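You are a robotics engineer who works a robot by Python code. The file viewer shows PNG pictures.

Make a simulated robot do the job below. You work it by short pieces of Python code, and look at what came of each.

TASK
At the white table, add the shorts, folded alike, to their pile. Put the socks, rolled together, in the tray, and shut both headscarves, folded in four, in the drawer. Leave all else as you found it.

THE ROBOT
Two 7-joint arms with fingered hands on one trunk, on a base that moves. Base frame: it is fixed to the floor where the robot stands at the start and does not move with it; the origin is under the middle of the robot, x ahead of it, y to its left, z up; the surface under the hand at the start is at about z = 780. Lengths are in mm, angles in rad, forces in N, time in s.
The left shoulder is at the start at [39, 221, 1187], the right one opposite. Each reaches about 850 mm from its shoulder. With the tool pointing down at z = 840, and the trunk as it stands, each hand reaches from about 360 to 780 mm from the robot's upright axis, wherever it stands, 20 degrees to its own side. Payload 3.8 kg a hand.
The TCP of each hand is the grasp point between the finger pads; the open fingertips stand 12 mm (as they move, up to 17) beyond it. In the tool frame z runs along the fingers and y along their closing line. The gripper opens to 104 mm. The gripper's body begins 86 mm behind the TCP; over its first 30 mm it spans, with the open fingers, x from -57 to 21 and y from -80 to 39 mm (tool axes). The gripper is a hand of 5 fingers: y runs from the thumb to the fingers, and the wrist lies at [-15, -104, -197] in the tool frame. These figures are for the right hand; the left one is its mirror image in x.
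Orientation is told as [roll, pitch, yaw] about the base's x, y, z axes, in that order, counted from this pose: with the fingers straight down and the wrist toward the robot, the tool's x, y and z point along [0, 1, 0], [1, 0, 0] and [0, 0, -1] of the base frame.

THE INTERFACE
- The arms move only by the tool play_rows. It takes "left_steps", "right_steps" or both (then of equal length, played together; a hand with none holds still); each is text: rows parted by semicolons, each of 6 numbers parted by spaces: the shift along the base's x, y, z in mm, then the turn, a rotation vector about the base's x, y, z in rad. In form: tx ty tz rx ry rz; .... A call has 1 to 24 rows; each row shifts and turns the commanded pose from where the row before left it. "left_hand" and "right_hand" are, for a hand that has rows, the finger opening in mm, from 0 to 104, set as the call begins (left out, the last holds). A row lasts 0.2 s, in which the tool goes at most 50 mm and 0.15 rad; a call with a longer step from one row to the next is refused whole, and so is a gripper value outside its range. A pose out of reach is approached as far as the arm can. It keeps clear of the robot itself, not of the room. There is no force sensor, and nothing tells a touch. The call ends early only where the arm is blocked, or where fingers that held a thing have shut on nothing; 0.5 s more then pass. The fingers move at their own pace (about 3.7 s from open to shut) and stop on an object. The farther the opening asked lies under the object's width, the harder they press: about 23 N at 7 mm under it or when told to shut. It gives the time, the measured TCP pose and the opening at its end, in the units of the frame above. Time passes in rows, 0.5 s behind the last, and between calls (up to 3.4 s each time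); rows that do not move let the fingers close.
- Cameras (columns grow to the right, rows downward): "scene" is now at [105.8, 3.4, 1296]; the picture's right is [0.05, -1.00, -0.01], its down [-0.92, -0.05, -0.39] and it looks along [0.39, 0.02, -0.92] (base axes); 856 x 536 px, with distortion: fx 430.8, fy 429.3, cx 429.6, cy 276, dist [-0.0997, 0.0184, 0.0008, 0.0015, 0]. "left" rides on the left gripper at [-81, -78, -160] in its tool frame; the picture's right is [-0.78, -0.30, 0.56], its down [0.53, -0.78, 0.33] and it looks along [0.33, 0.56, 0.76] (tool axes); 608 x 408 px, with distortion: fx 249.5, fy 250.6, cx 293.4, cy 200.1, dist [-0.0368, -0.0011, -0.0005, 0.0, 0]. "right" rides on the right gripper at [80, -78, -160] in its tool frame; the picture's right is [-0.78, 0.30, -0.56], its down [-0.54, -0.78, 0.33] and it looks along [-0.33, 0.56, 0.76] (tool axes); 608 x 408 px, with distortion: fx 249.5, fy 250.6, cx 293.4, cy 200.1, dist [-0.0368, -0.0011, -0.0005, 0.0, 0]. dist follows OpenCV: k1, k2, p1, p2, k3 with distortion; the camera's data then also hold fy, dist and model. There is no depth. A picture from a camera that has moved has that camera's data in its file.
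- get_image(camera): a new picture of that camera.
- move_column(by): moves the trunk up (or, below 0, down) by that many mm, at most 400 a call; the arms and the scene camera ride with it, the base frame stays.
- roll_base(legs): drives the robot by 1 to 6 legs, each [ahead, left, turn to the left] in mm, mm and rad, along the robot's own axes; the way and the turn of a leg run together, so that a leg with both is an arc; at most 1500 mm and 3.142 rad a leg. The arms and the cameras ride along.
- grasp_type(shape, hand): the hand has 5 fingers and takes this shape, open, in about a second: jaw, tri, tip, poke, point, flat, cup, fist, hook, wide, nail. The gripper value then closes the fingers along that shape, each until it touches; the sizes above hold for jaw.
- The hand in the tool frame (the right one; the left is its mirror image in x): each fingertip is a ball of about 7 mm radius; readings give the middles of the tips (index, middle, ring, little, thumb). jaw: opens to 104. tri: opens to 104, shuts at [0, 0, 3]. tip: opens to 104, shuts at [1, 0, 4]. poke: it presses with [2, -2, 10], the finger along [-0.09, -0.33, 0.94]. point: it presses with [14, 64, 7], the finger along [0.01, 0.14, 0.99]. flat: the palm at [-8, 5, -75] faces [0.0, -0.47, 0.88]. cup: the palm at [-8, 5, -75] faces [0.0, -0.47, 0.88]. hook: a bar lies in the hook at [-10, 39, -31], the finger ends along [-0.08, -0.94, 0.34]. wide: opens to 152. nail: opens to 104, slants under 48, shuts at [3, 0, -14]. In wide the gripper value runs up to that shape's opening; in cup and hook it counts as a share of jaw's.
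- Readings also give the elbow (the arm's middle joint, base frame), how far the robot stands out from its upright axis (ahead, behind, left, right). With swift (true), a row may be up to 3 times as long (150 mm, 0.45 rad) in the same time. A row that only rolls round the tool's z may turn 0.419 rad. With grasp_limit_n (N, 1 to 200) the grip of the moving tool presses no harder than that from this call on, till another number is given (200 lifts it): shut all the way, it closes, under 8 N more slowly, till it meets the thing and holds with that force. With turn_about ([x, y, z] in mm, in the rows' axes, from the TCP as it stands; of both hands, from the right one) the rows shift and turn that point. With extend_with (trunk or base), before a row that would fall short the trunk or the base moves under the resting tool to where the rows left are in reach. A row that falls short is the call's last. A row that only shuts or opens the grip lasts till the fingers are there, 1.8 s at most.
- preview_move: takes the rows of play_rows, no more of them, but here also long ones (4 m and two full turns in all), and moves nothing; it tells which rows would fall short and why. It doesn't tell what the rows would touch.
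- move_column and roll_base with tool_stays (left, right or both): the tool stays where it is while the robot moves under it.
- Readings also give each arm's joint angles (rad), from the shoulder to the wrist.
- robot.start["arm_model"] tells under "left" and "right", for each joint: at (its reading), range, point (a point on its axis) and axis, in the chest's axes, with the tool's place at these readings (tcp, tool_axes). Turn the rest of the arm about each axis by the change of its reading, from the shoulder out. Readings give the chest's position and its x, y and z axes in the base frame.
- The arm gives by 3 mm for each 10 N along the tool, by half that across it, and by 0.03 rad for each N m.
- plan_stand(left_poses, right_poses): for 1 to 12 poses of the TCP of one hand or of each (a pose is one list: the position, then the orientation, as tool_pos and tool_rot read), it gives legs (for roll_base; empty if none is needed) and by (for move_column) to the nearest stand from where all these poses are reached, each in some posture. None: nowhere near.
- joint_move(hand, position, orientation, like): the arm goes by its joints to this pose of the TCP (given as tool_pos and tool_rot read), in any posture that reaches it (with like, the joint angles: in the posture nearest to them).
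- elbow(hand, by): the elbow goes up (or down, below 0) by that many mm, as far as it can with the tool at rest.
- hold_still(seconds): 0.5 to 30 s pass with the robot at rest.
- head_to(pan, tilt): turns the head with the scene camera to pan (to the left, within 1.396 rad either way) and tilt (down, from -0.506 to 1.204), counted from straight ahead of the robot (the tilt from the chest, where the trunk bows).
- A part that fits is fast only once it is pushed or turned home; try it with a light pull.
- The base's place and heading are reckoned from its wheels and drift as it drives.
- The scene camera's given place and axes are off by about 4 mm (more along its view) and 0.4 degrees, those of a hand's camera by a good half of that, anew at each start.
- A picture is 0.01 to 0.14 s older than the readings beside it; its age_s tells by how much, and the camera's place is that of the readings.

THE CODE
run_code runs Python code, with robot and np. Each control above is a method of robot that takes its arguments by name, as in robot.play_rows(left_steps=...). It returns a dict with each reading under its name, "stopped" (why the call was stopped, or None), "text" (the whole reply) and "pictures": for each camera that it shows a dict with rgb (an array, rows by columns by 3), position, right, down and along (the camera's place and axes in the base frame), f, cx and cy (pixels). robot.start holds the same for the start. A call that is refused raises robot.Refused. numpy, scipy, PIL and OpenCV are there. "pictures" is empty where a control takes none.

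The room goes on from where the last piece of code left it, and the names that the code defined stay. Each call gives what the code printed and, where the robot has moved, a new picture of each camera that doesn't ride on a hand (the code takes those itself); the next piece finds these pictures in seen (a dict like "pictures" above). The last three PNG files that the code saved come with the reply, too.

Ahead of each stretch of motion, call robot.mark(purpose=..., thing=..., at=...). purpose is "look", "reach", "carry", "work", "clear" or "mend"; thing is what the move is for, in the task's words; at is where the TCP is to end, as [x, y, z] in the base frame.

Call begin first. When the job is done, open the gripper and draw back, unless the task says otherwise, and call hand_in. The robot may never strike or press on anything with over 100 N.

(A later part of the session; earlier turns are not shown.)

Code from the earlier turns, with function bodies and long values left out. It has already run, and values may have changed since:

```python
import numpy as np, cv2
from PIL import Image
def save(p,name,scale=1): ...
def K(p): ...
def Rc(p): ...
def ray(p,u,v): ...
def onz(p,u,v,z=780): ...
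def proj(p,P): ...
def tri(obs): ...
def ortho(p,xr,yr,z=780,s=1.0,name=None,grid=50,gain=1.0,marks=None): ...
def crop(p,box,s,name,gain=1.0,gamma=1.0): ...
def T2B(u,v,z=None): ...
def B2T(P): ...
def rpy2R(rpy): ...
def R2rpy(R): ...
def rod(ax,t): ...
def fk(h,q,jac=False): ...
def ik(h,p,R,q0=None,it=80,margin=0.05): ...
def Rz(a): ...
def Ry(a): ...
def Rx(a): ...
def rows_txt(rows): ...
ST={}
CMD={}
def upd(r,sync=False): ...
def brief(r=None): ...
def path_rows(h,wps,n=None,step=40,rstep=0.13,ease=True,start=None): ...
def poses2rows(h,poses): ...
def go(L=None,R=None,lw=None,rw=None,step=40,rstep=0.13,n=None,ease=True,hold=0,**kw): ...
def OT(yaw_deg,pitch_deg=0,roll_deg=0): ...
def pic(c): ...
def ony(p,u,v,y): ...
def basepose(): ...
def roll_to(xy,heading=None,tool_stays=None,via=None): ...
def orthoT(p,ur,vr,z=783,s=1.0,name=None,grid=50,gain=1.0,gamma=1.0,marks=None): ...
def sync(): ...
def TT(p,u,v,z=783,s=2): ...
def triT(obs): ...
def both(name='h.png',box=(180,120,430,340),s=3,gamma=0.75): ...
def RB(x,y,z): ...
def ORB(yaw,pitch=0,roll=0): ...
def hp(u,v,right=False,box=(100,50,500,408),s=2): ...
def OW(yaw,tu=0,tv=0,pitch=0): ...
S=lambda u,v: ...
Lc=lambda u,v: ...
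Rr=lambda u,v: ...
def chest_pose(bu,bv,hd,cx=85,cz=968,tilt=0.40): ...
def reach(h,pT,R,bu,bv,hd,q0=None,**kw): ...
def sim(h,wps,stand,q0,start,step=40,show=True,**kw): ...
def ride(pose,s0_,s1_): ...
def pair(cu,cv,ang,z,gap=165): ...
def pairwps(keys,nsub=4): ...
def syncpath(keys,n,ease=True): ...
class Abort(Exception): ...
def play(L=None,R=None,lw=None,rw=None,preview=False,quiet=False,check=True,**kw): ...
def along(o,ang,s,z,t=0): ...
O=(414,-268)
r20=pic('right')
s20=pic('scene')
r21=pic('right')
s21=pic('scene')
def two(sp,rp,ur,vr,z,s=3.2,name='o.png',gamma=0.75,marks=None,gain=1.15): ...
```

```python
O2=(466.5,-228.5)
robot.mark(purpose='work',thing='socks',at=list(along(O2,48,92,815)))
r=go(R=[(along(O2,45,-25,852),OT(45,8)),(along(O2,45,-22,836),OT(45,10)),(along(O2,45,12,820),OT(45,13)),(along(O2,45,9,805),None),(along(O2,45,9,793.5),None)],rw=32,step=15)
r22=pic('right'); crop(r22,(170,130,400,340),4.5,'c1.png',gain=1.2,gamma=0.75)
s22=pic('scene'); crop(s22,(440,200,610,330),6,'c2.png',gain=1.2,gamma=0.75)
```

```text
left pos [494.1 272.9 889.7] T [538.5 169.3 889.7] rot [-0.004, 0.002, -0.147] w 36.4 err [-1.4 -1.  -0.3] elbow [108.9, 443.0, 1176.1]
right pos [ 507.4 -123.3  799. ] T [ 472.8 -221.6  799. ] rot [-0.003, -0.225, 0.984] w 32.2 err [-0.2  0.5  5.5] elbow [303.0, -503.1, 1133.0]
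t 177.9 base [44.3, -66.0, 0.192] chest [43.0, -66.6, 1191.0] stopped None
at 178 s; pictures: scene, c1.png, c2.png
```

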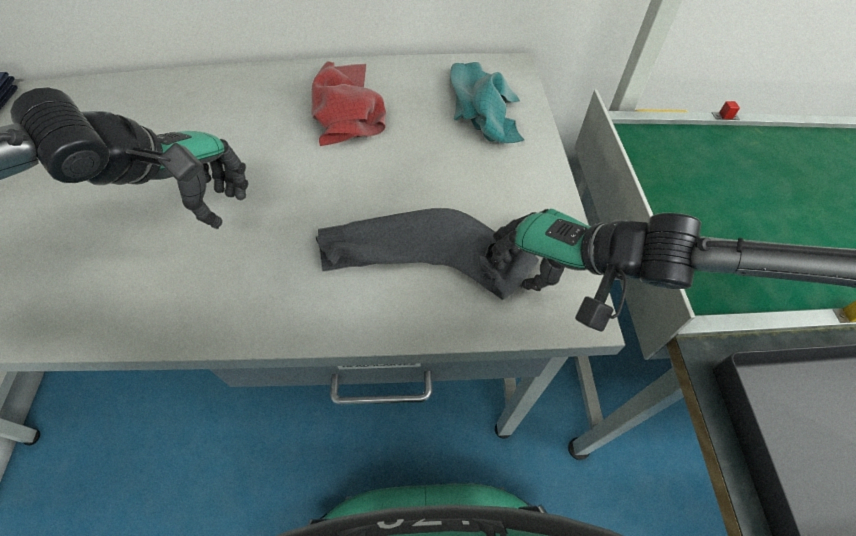

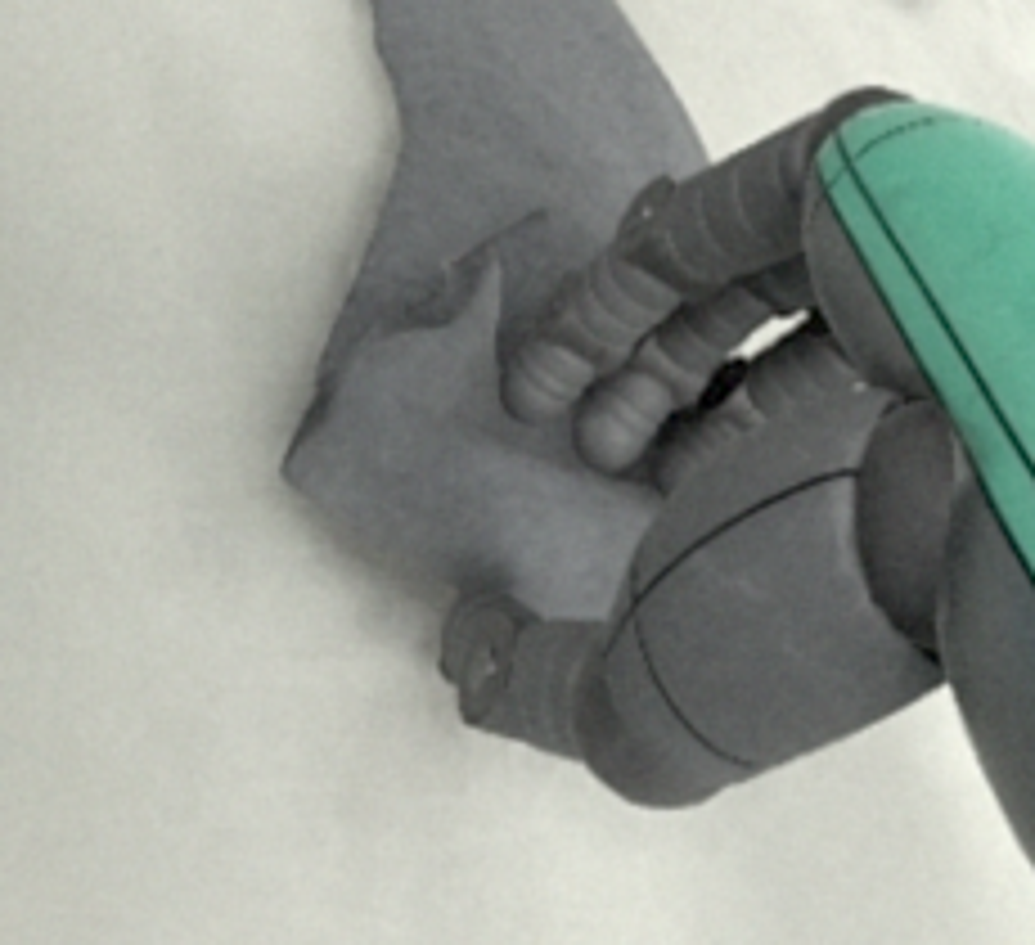

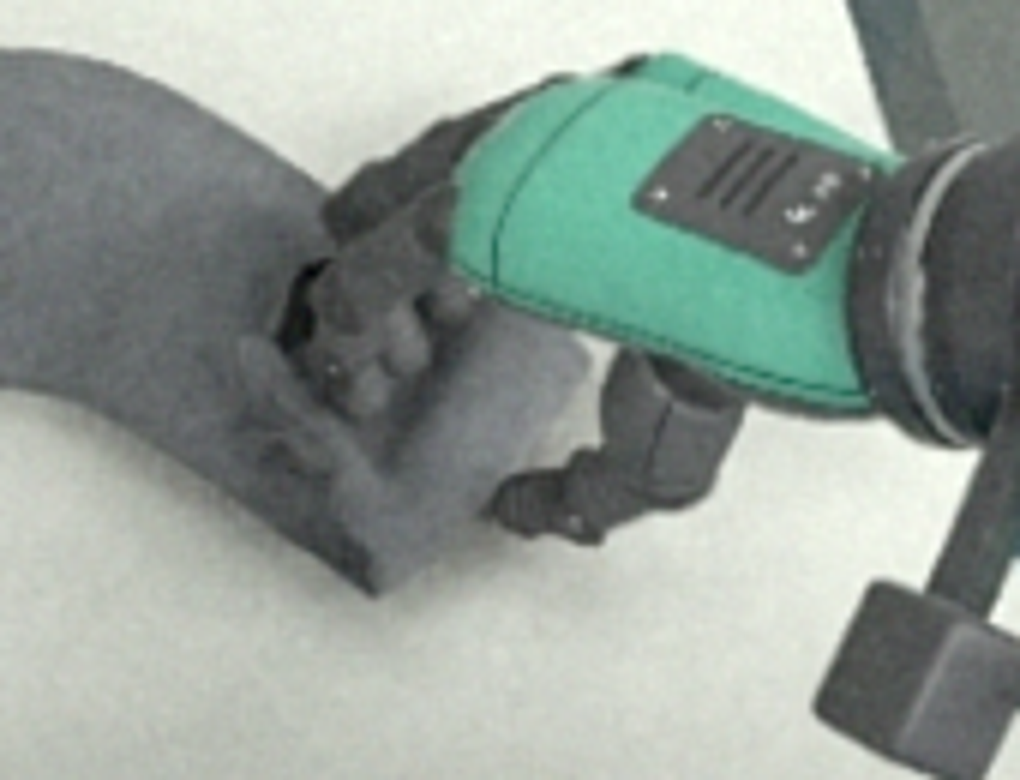

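```python
r=go(R=[(along(O2,45,20,795),None)],rw=0,n=6,ease=False,hold=2)
print(ST['right_fingertips'])
r=go(R=[(along(O2,46,26,815),OT(46,2)),(along(O2,48,48,834),OT(49,-18)),(along(O2,48,70,832),OT(52,-36)),(along(O2,48,84,816),OT(53,-45))],step=15)
r22=pic('right'); crop(r22,(150,110,400,360),4,'c1.png',gain=1.2,gamma=0.75)
s22=pic('scene'); crop(s22,(410,180,580,310),6,'c2.png',gain=1.2,gamma=0.75)
```

```text
left pos [494.3 273.  889.6] T [538.7 169.4 889.6] rot [-0.004, 0.002, -0.147] w 36.4 err [-1.2 -0.9 -0.4] elbow [108.9, 443.0, 1176.1]
right pos [ 513.8 -113.7  799.5] T [ 481.  -213.5  799.5] rot [-0.004, -0.232, 0.986] w 0.0 err [0.2 0.9 4.5] elbow [310.0, -497.0, 1130.0]
t 179.8 base [44.3, -66.0, 0.192] chest [43.4, -66.5, 1190.8] stopped None
[[2.5, 6.3, 4.6], [-11.6, 5.5, 3.5], [-28.8, 1.4, 1.3], [-42.9, 1.9, -12.3], [-1.5, -9.4, 2.3]]
left pos [494.7 272.7 889.8] T [539.  169.  889.8] rot [-0.004, 0.004, -0.147] w 36.4 err [-0.8 -1.2 -0.2] elbow [108.9, 443.0, 1175.0]
right pos [544.8 -59.1 817.3] T [ 522.2 -166.2  817.3] rot [-0.001, 0.785, 1.126] w 0.0 err [-0.5 -0.2  1.3] elbow [418.0, -253.9, 1167.1]
t 182.7 base [44.3, -66.0, 0.192] chest [43.8, -66.6, 1190.4] stopped None
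at 183 s; pictures: scene, c1.png, c2.png
```

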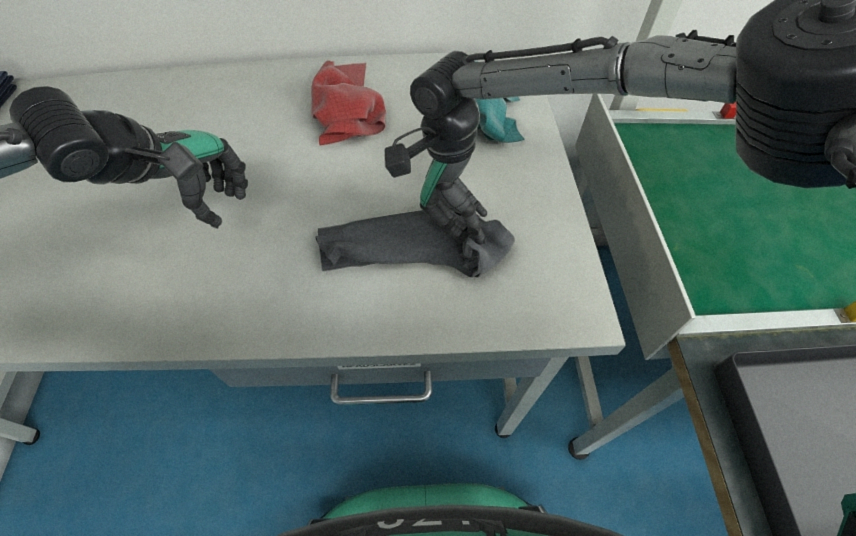

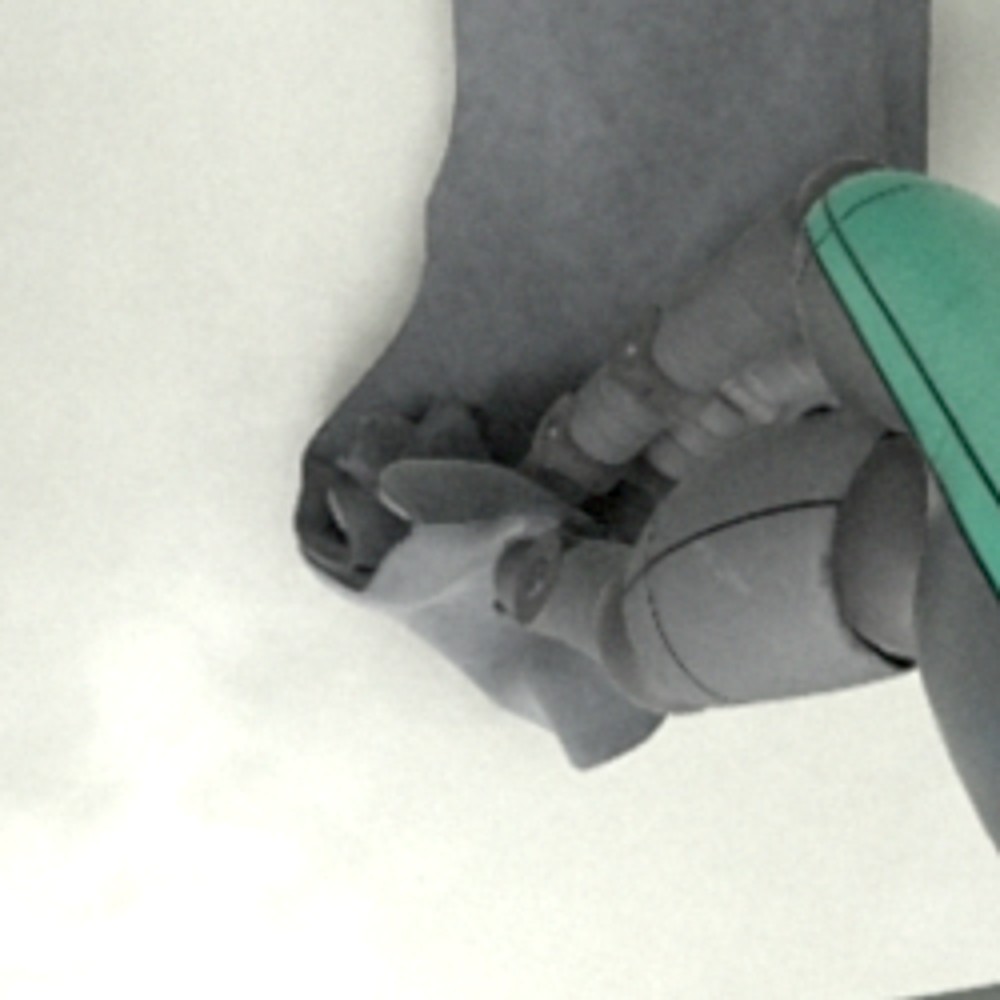

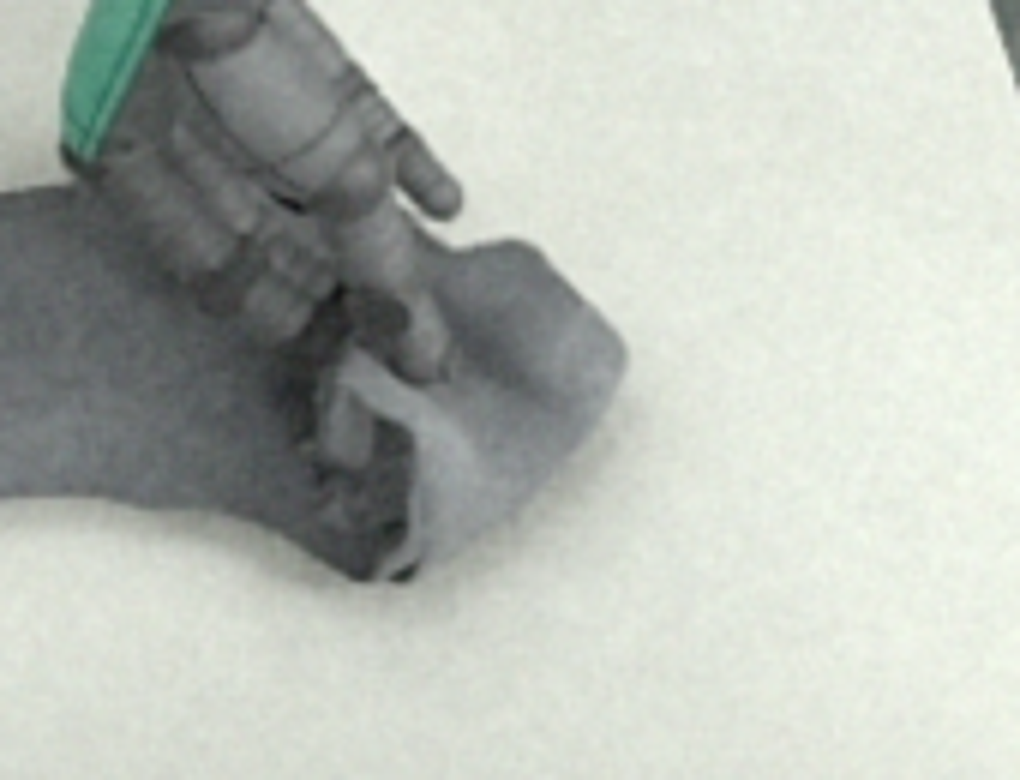

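```python
r=go(R=[(along(O2,48,93,810),None)],step=8,quiet=True)
r=go(R=[(along(O2,48,95,812),None)],rw=18,n=3,ease=False,quiet=True); print(ST['right_gripper_width'])
r=go(R=[(along(O2,48,118,812),None),(along(O2,49,130,836),OT(55,-35)),(along(O2,48,70,872),OT(55,0))],step=20)
r23=pic('right'); crop(r23,(150,110,400,360),4,'c1.png',gain=1.2,gamma=0.75)
s23=pic('scene'); crop(s23,(400,180,570,310),6,'c2.png',gain=1.2,gamma=0.75)
two(s23,r23,(420,670),(-260,-10),795)
```

```text
17.8
left pos [494.8 273.1 889.3] T [539.2 169.4 889.3] rot [-0.005, 0.004, -0.147] w 36.4 err [-0.7 -0.8 -0.7] elbow [108.8, 443.0, 1176.0]
right pos [538.7 -70.4 873.1] T [ 514.  -176.   873.1] rot [0.0, -0.003, 1.159] w 17.8 err [0.5 0.6 1.1] elbow [366.9, -442.1, 1195.0]
t 187.9 base [44.4, -65.9, 0.192] chest [44.0, -66.3, 1190.8] stopped None
at 188 s; pictures: scene, c1.png, c2.png, o.png
```

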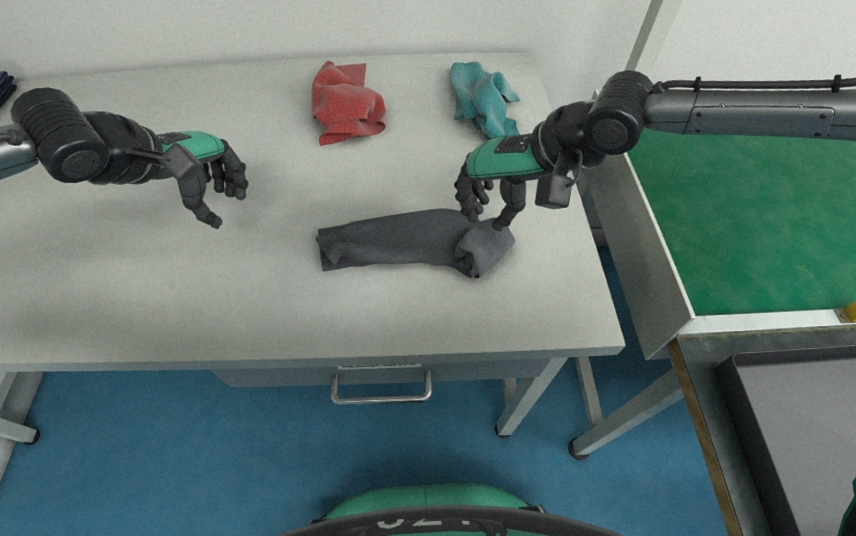

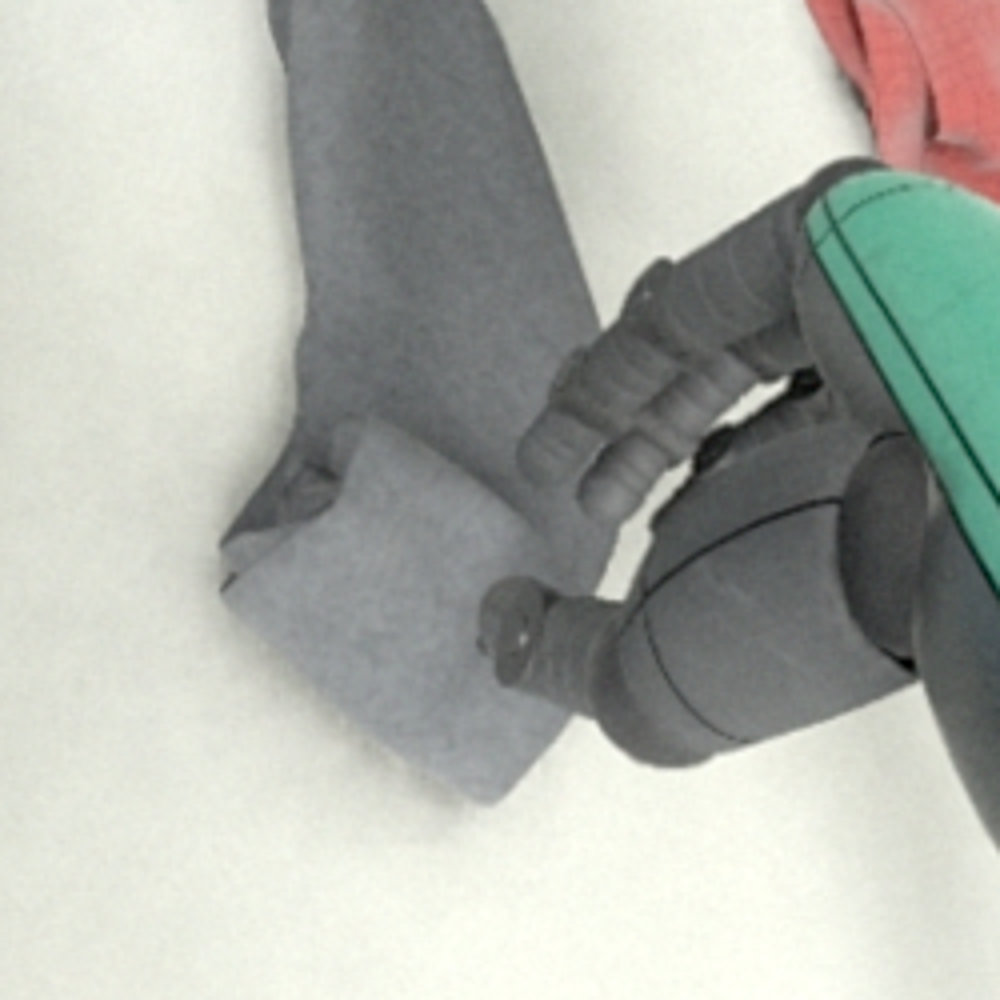

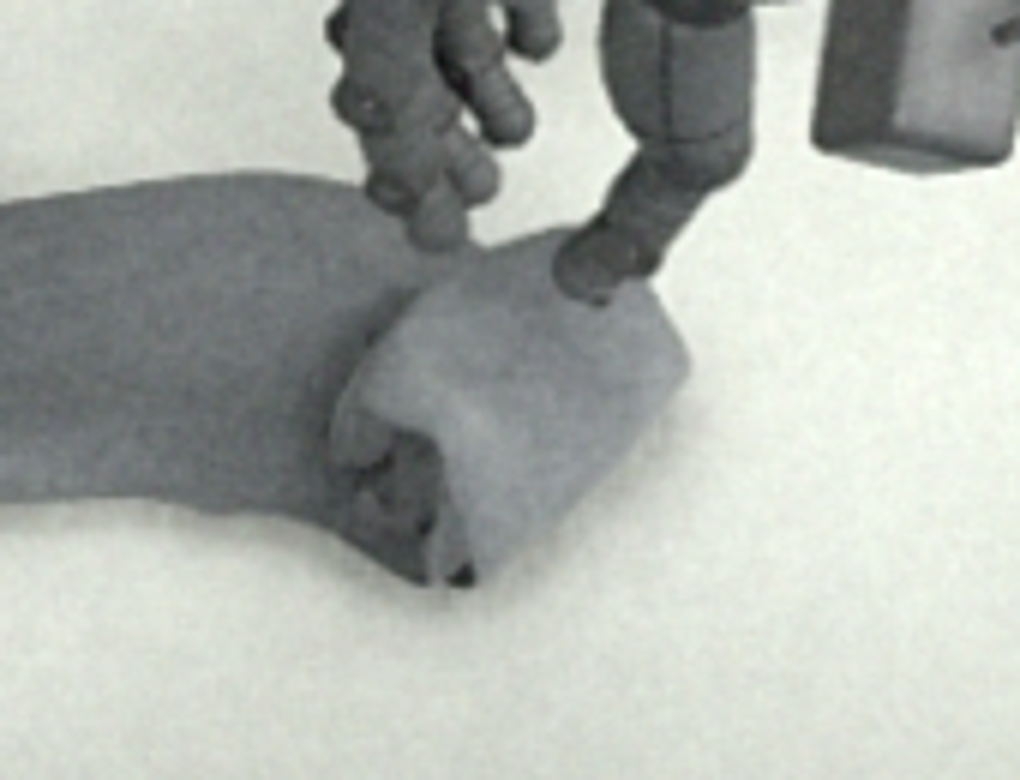

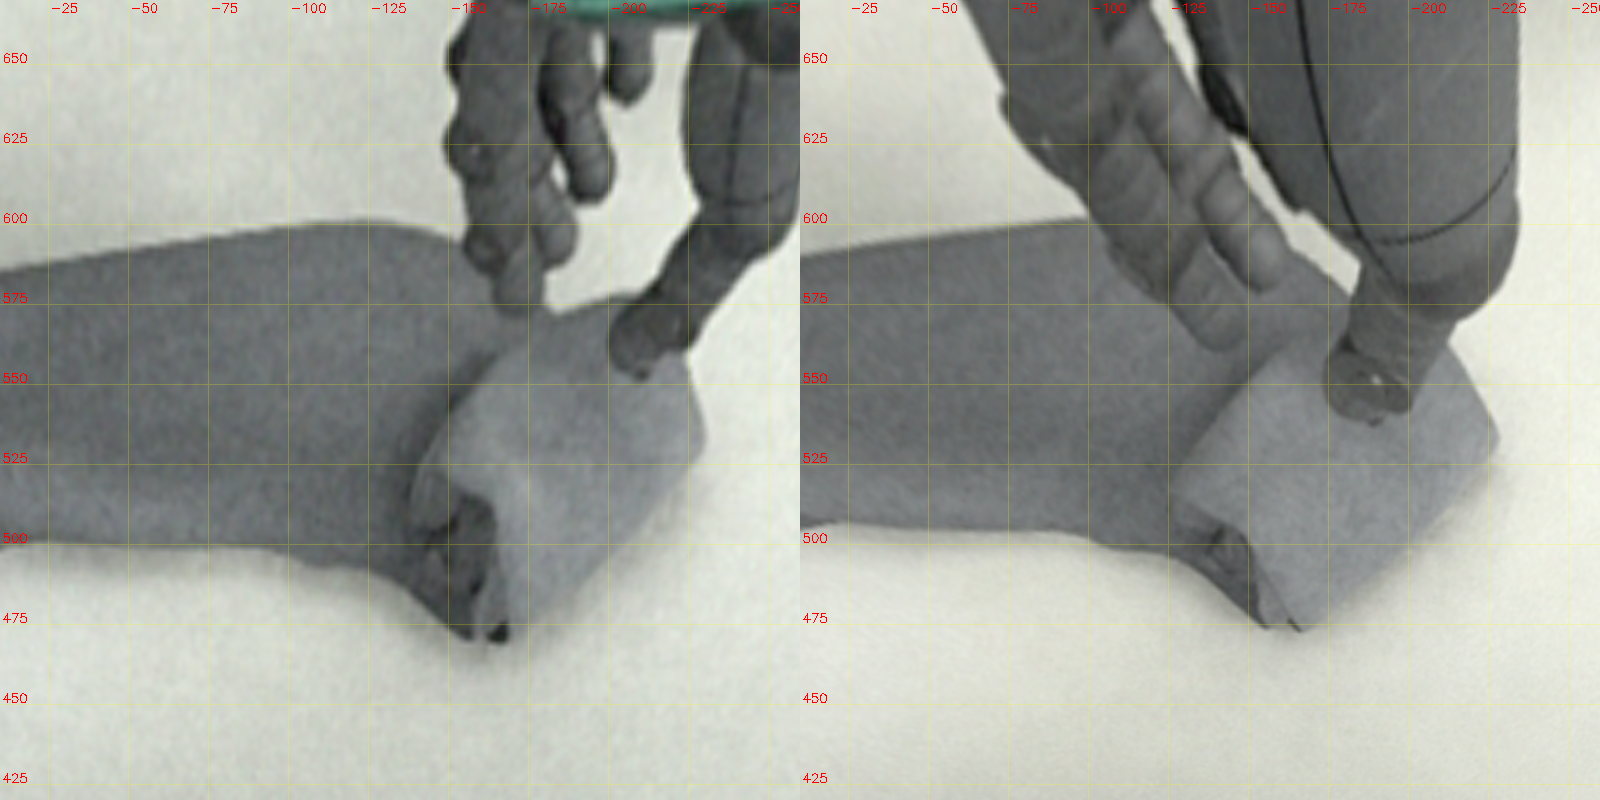

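```python
O3=(502.5,-197.5)
r=go(R=[(along(O3,45,14,845),OT(45,14)),(along(O3,45,11,822),OT(45,18)),(along(O3,45,11,797),None)],rw=38,step=15)
r24=pic('right'); crop(r24,(170,130,400,340),4.5,'c0.png',gain=1.2,gamma=0.75)
r=go(R=[(along(O3,45,22,799),None)],rw=0,n=7,ease=False,hold=2)
print(ST['right_fingertips'])
r24=pic('right'); crop(r24,(170,130,400,340),4.5,'c1.png',gain=1.2,gamma=0.75)
s24=pic('scene'); crop(s24,(410,180,580,310),6,'c2.png',gain=1.2,gamma=0.75)
```

```text
left pos [494.  272.4 890. ] T [538.3 168.8 890. ] rot [-0.004, 0.002, -0.147] w 36.4 err [-1.5 -1.5  0. ] elbow [108.8, 443.0, 1176.0]
right pos [537.4 -83.7 802.1] T [ 510.1 -188.8  802.1] rot [0.0, -0.312, 0.981] w 37.8 err [-0.4  0.9  5.1] elbow [319.0, -481.2, 1107.0]
t 189.8 base [44.3, -66.0, 0.192] chest [42.6, -66.7, 1191.1] stopped None
left pos [494.5 272.7 889.7] T [538.8 169.  889.7] rot [-0.004, 0.004, -0.147] w 36.4 err [-1.  -1.2 -0.3] elbow [108.8, 443.0, 1176.0]
right pos [543.8 -73.9 802.5] T [ 518.3 -180.5  802.5] rot [0.0, -0.318, 0.983] w 0.0 err [-0.1  1.5  3.5] elbow [325.0, -474.1, 1105.1]
t 192.3 base [44.3, -66.0, 0.194] chest [43.5, -66.5, 1190.8] stopped None
[[5.7, 7.6, 5.2], [-12.4, 5.4, 5.6], [-28.8, -0.5, -0.2], [-42.7, 2.2, -11.6], [-0.2, -13.0, 4.0]]
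at 193 s; pictures: scene, c0.png, c1.png, c2.png
```

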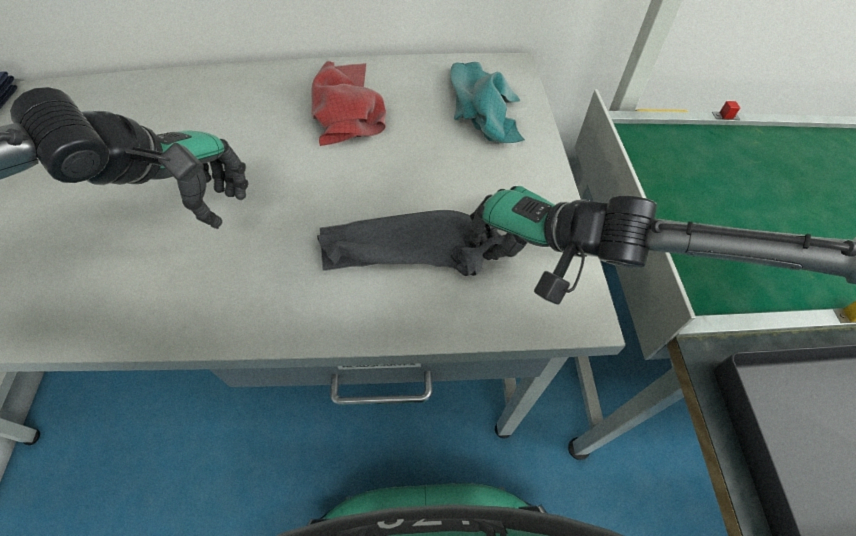

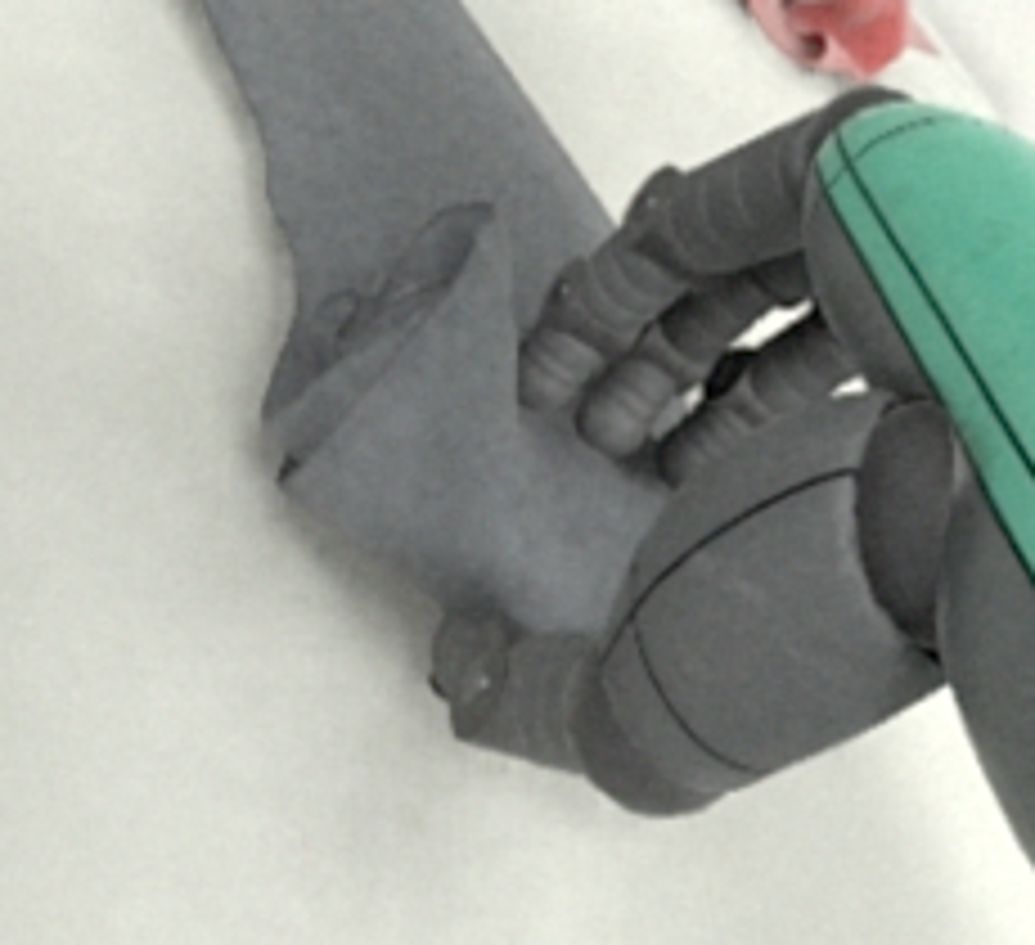

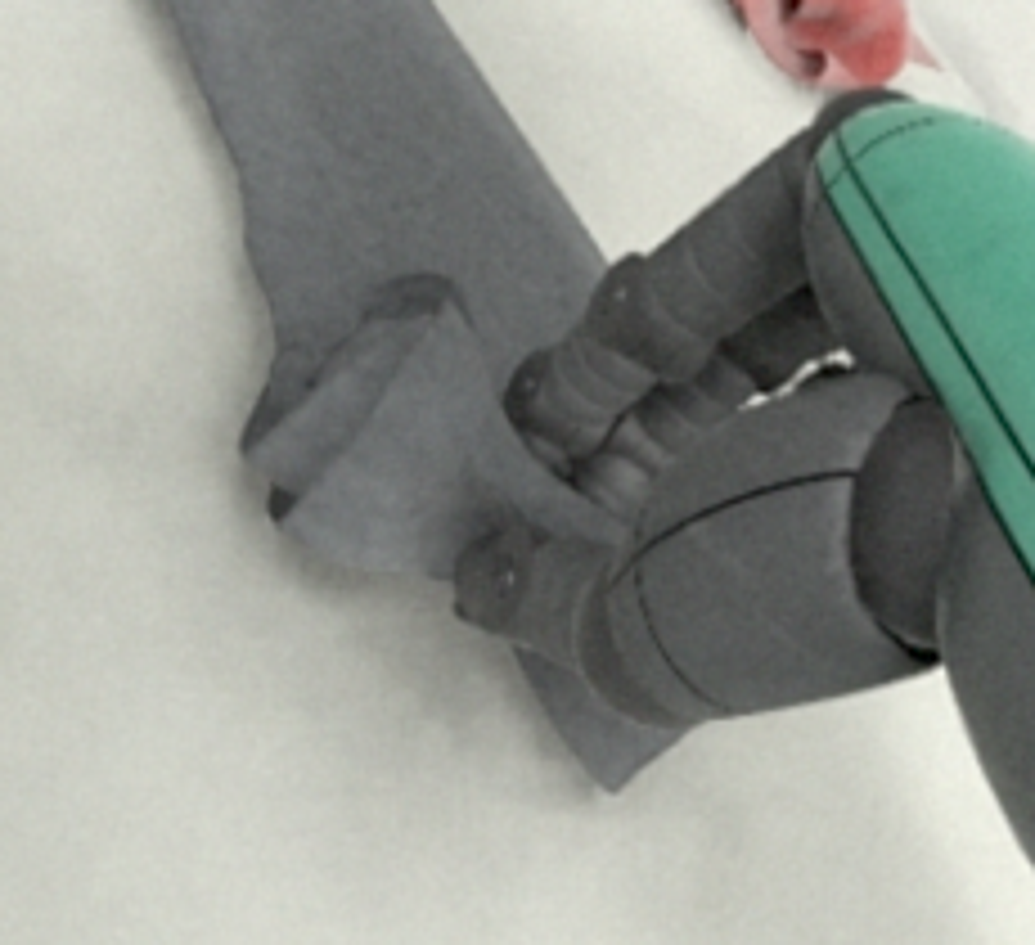

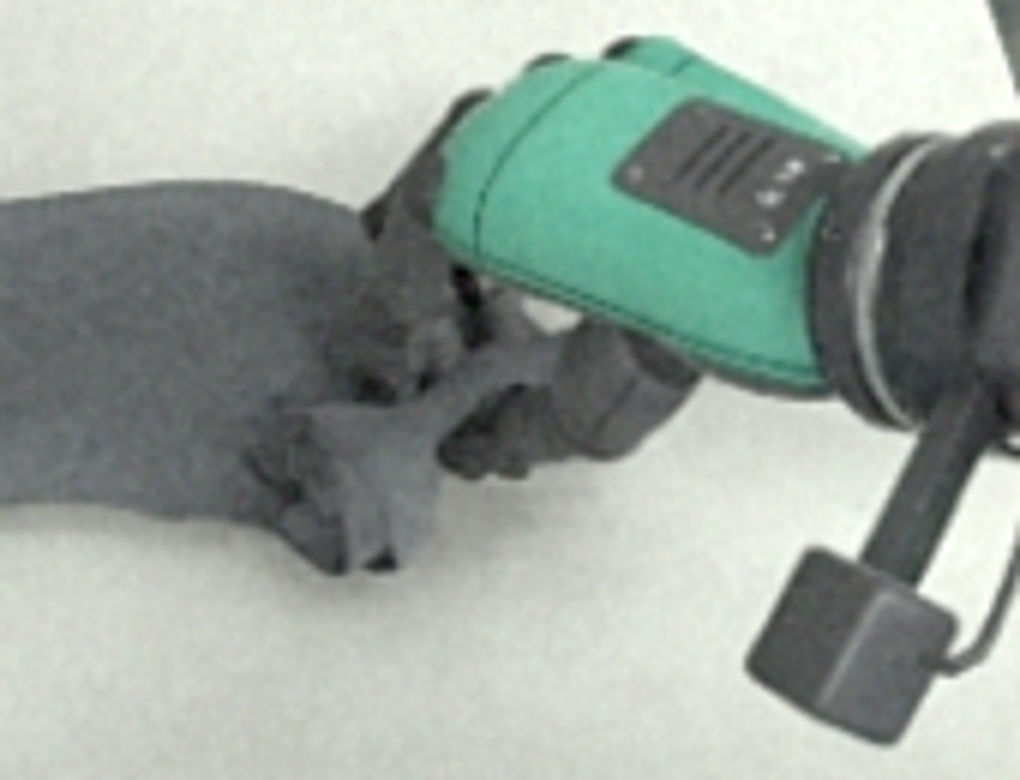

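```python
P3=B2T(along(O3,45,24,0))[:2]
r=go(L=[(T2B(500,290,900),OT(-10))],R=[(along(P3,58,7,820),OT(50,4)),(along(P3,62,30,840),OT(64,-16)),(along(P3,65,56,838),OT(78,-35)),(along(P3,66,72,822),OT(86,-45))],step=15,rstep=0.12)
r25=pic('right'); crop(r25,(150,110,400,360),4,'c1.png',gain=1.2,gamma=0.75)
s25=pic('scene'); crop(s25,(370,170,540,300),6,'c2.png',gain=1.2,gamma=0.75)
```

```text
left pos [432.1 382.5 899.5] T [499.5 289.  899.5] rot [-0.002, -0.002, 0.021] w 36.4 err [-0.3 -1.1 -0.5] elbow [11.8, 450.0, 1179.1]
right pos [560.5  -3.  822.9] T [ 548.7 -114.3  822.9] rot [0.0, 0.78, 1.7] w 0.0 err [-0.1  0.4  0.9] elbow [407.0, -195.9, 1160.9]
t 195.6 base [44.3, -66.0, 0.192] chest [44.0, -66.6, 1190.6] stopped None
at 196 s; pictures: scene, c1.png, c2.png
```

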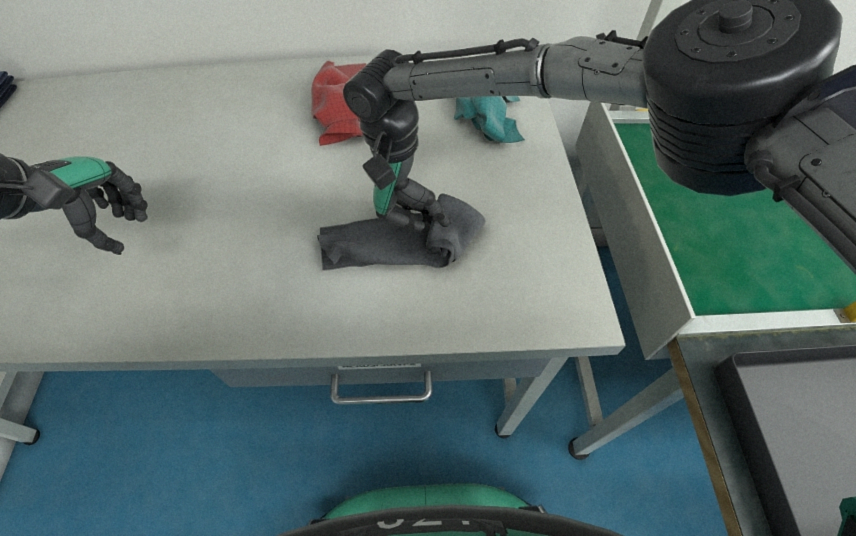

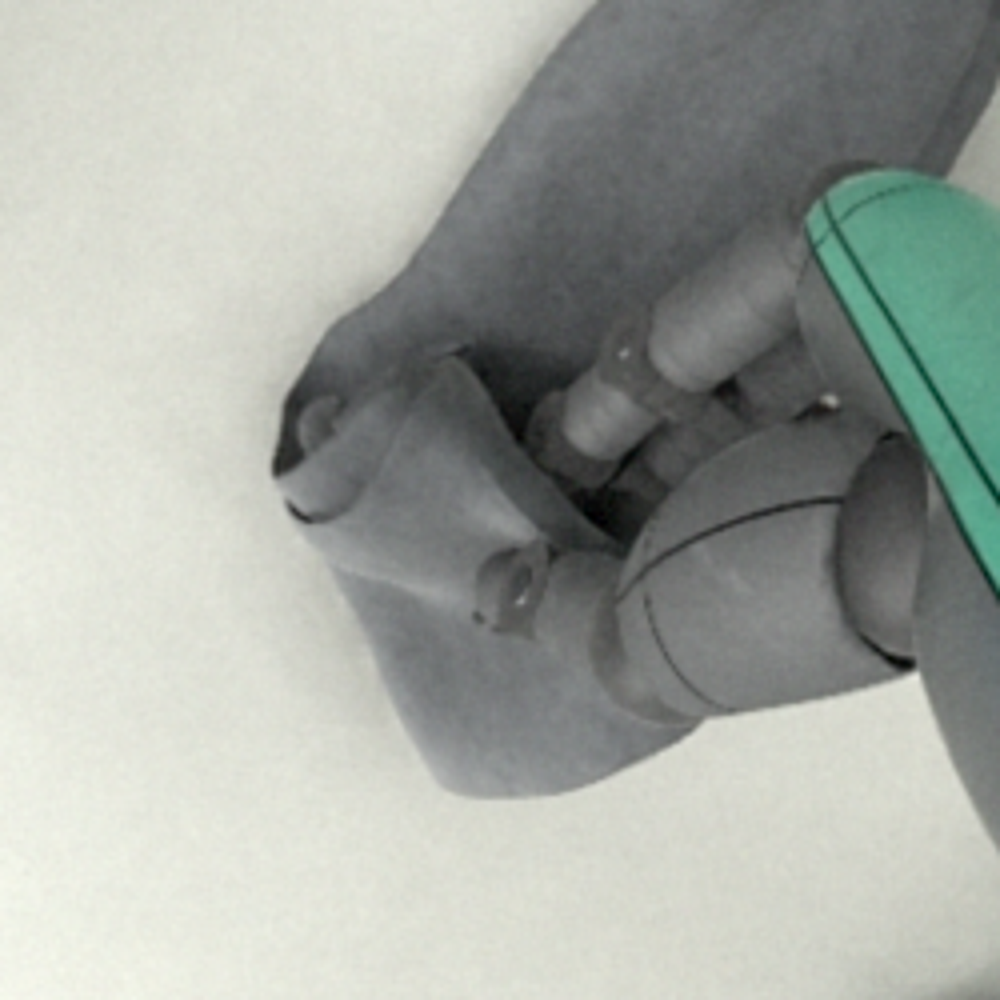

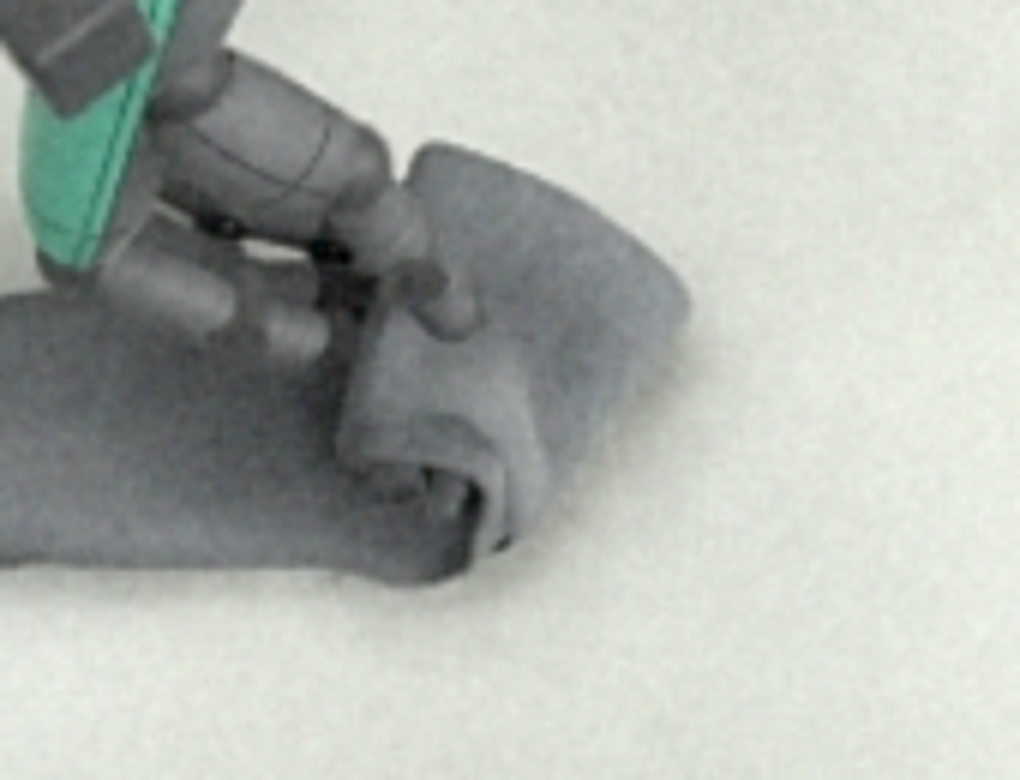

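```python
P=B2T(CMD['right'][0])[:2]
r=go(R=[(along(P,100,10,815),OT(88,-45))],step=8,quiet=True)
r=go(R=[(along(P,100,13,817),None)],rw=24,n=4,ease=False,quiet=True); print(ST['right_gripper_width'])
r=go(R=[(along(P,95,38,818),None),(along(P,95,50,845),OT(85,-35)),(along(P,85,-20,885),OT(72,0))],step=20)
r26=pic('right'); crop(r26,(150,110,400,360),4,'c1.png',gain=1.2,gamma=0.75)
s26=pic('scene'); crop(s26,(350,160,520,290),6,'c2.png',gain=1.2,gamma=0.75)
two(s26,r26,(430,680),(-220,30),795)
```

```text
22.4
left pos [432.  383.1 899.7] T [499.5 289.6 899.7] rot [-0.002, -0.002, 0.021] w 36.4 err [-0.4 -0.5 -0.3] elbow [11.8, 450.0, 1179.1]
right pos [563.3 -22.8 886. ] T [ 547.5 -134.3  886. ] rot [0.0, -0.004, 1.454] w 24.1 err [0.4 0.5 1. ] elbow [385.1, -400.0, 1132.0]
t 201.3 base [44.3, -66.0, 0.194] chest [43.9, -66.4, 1191.0] stopped None
at 201 s; pictures: scene, c1.png, c2.png, o.png
```

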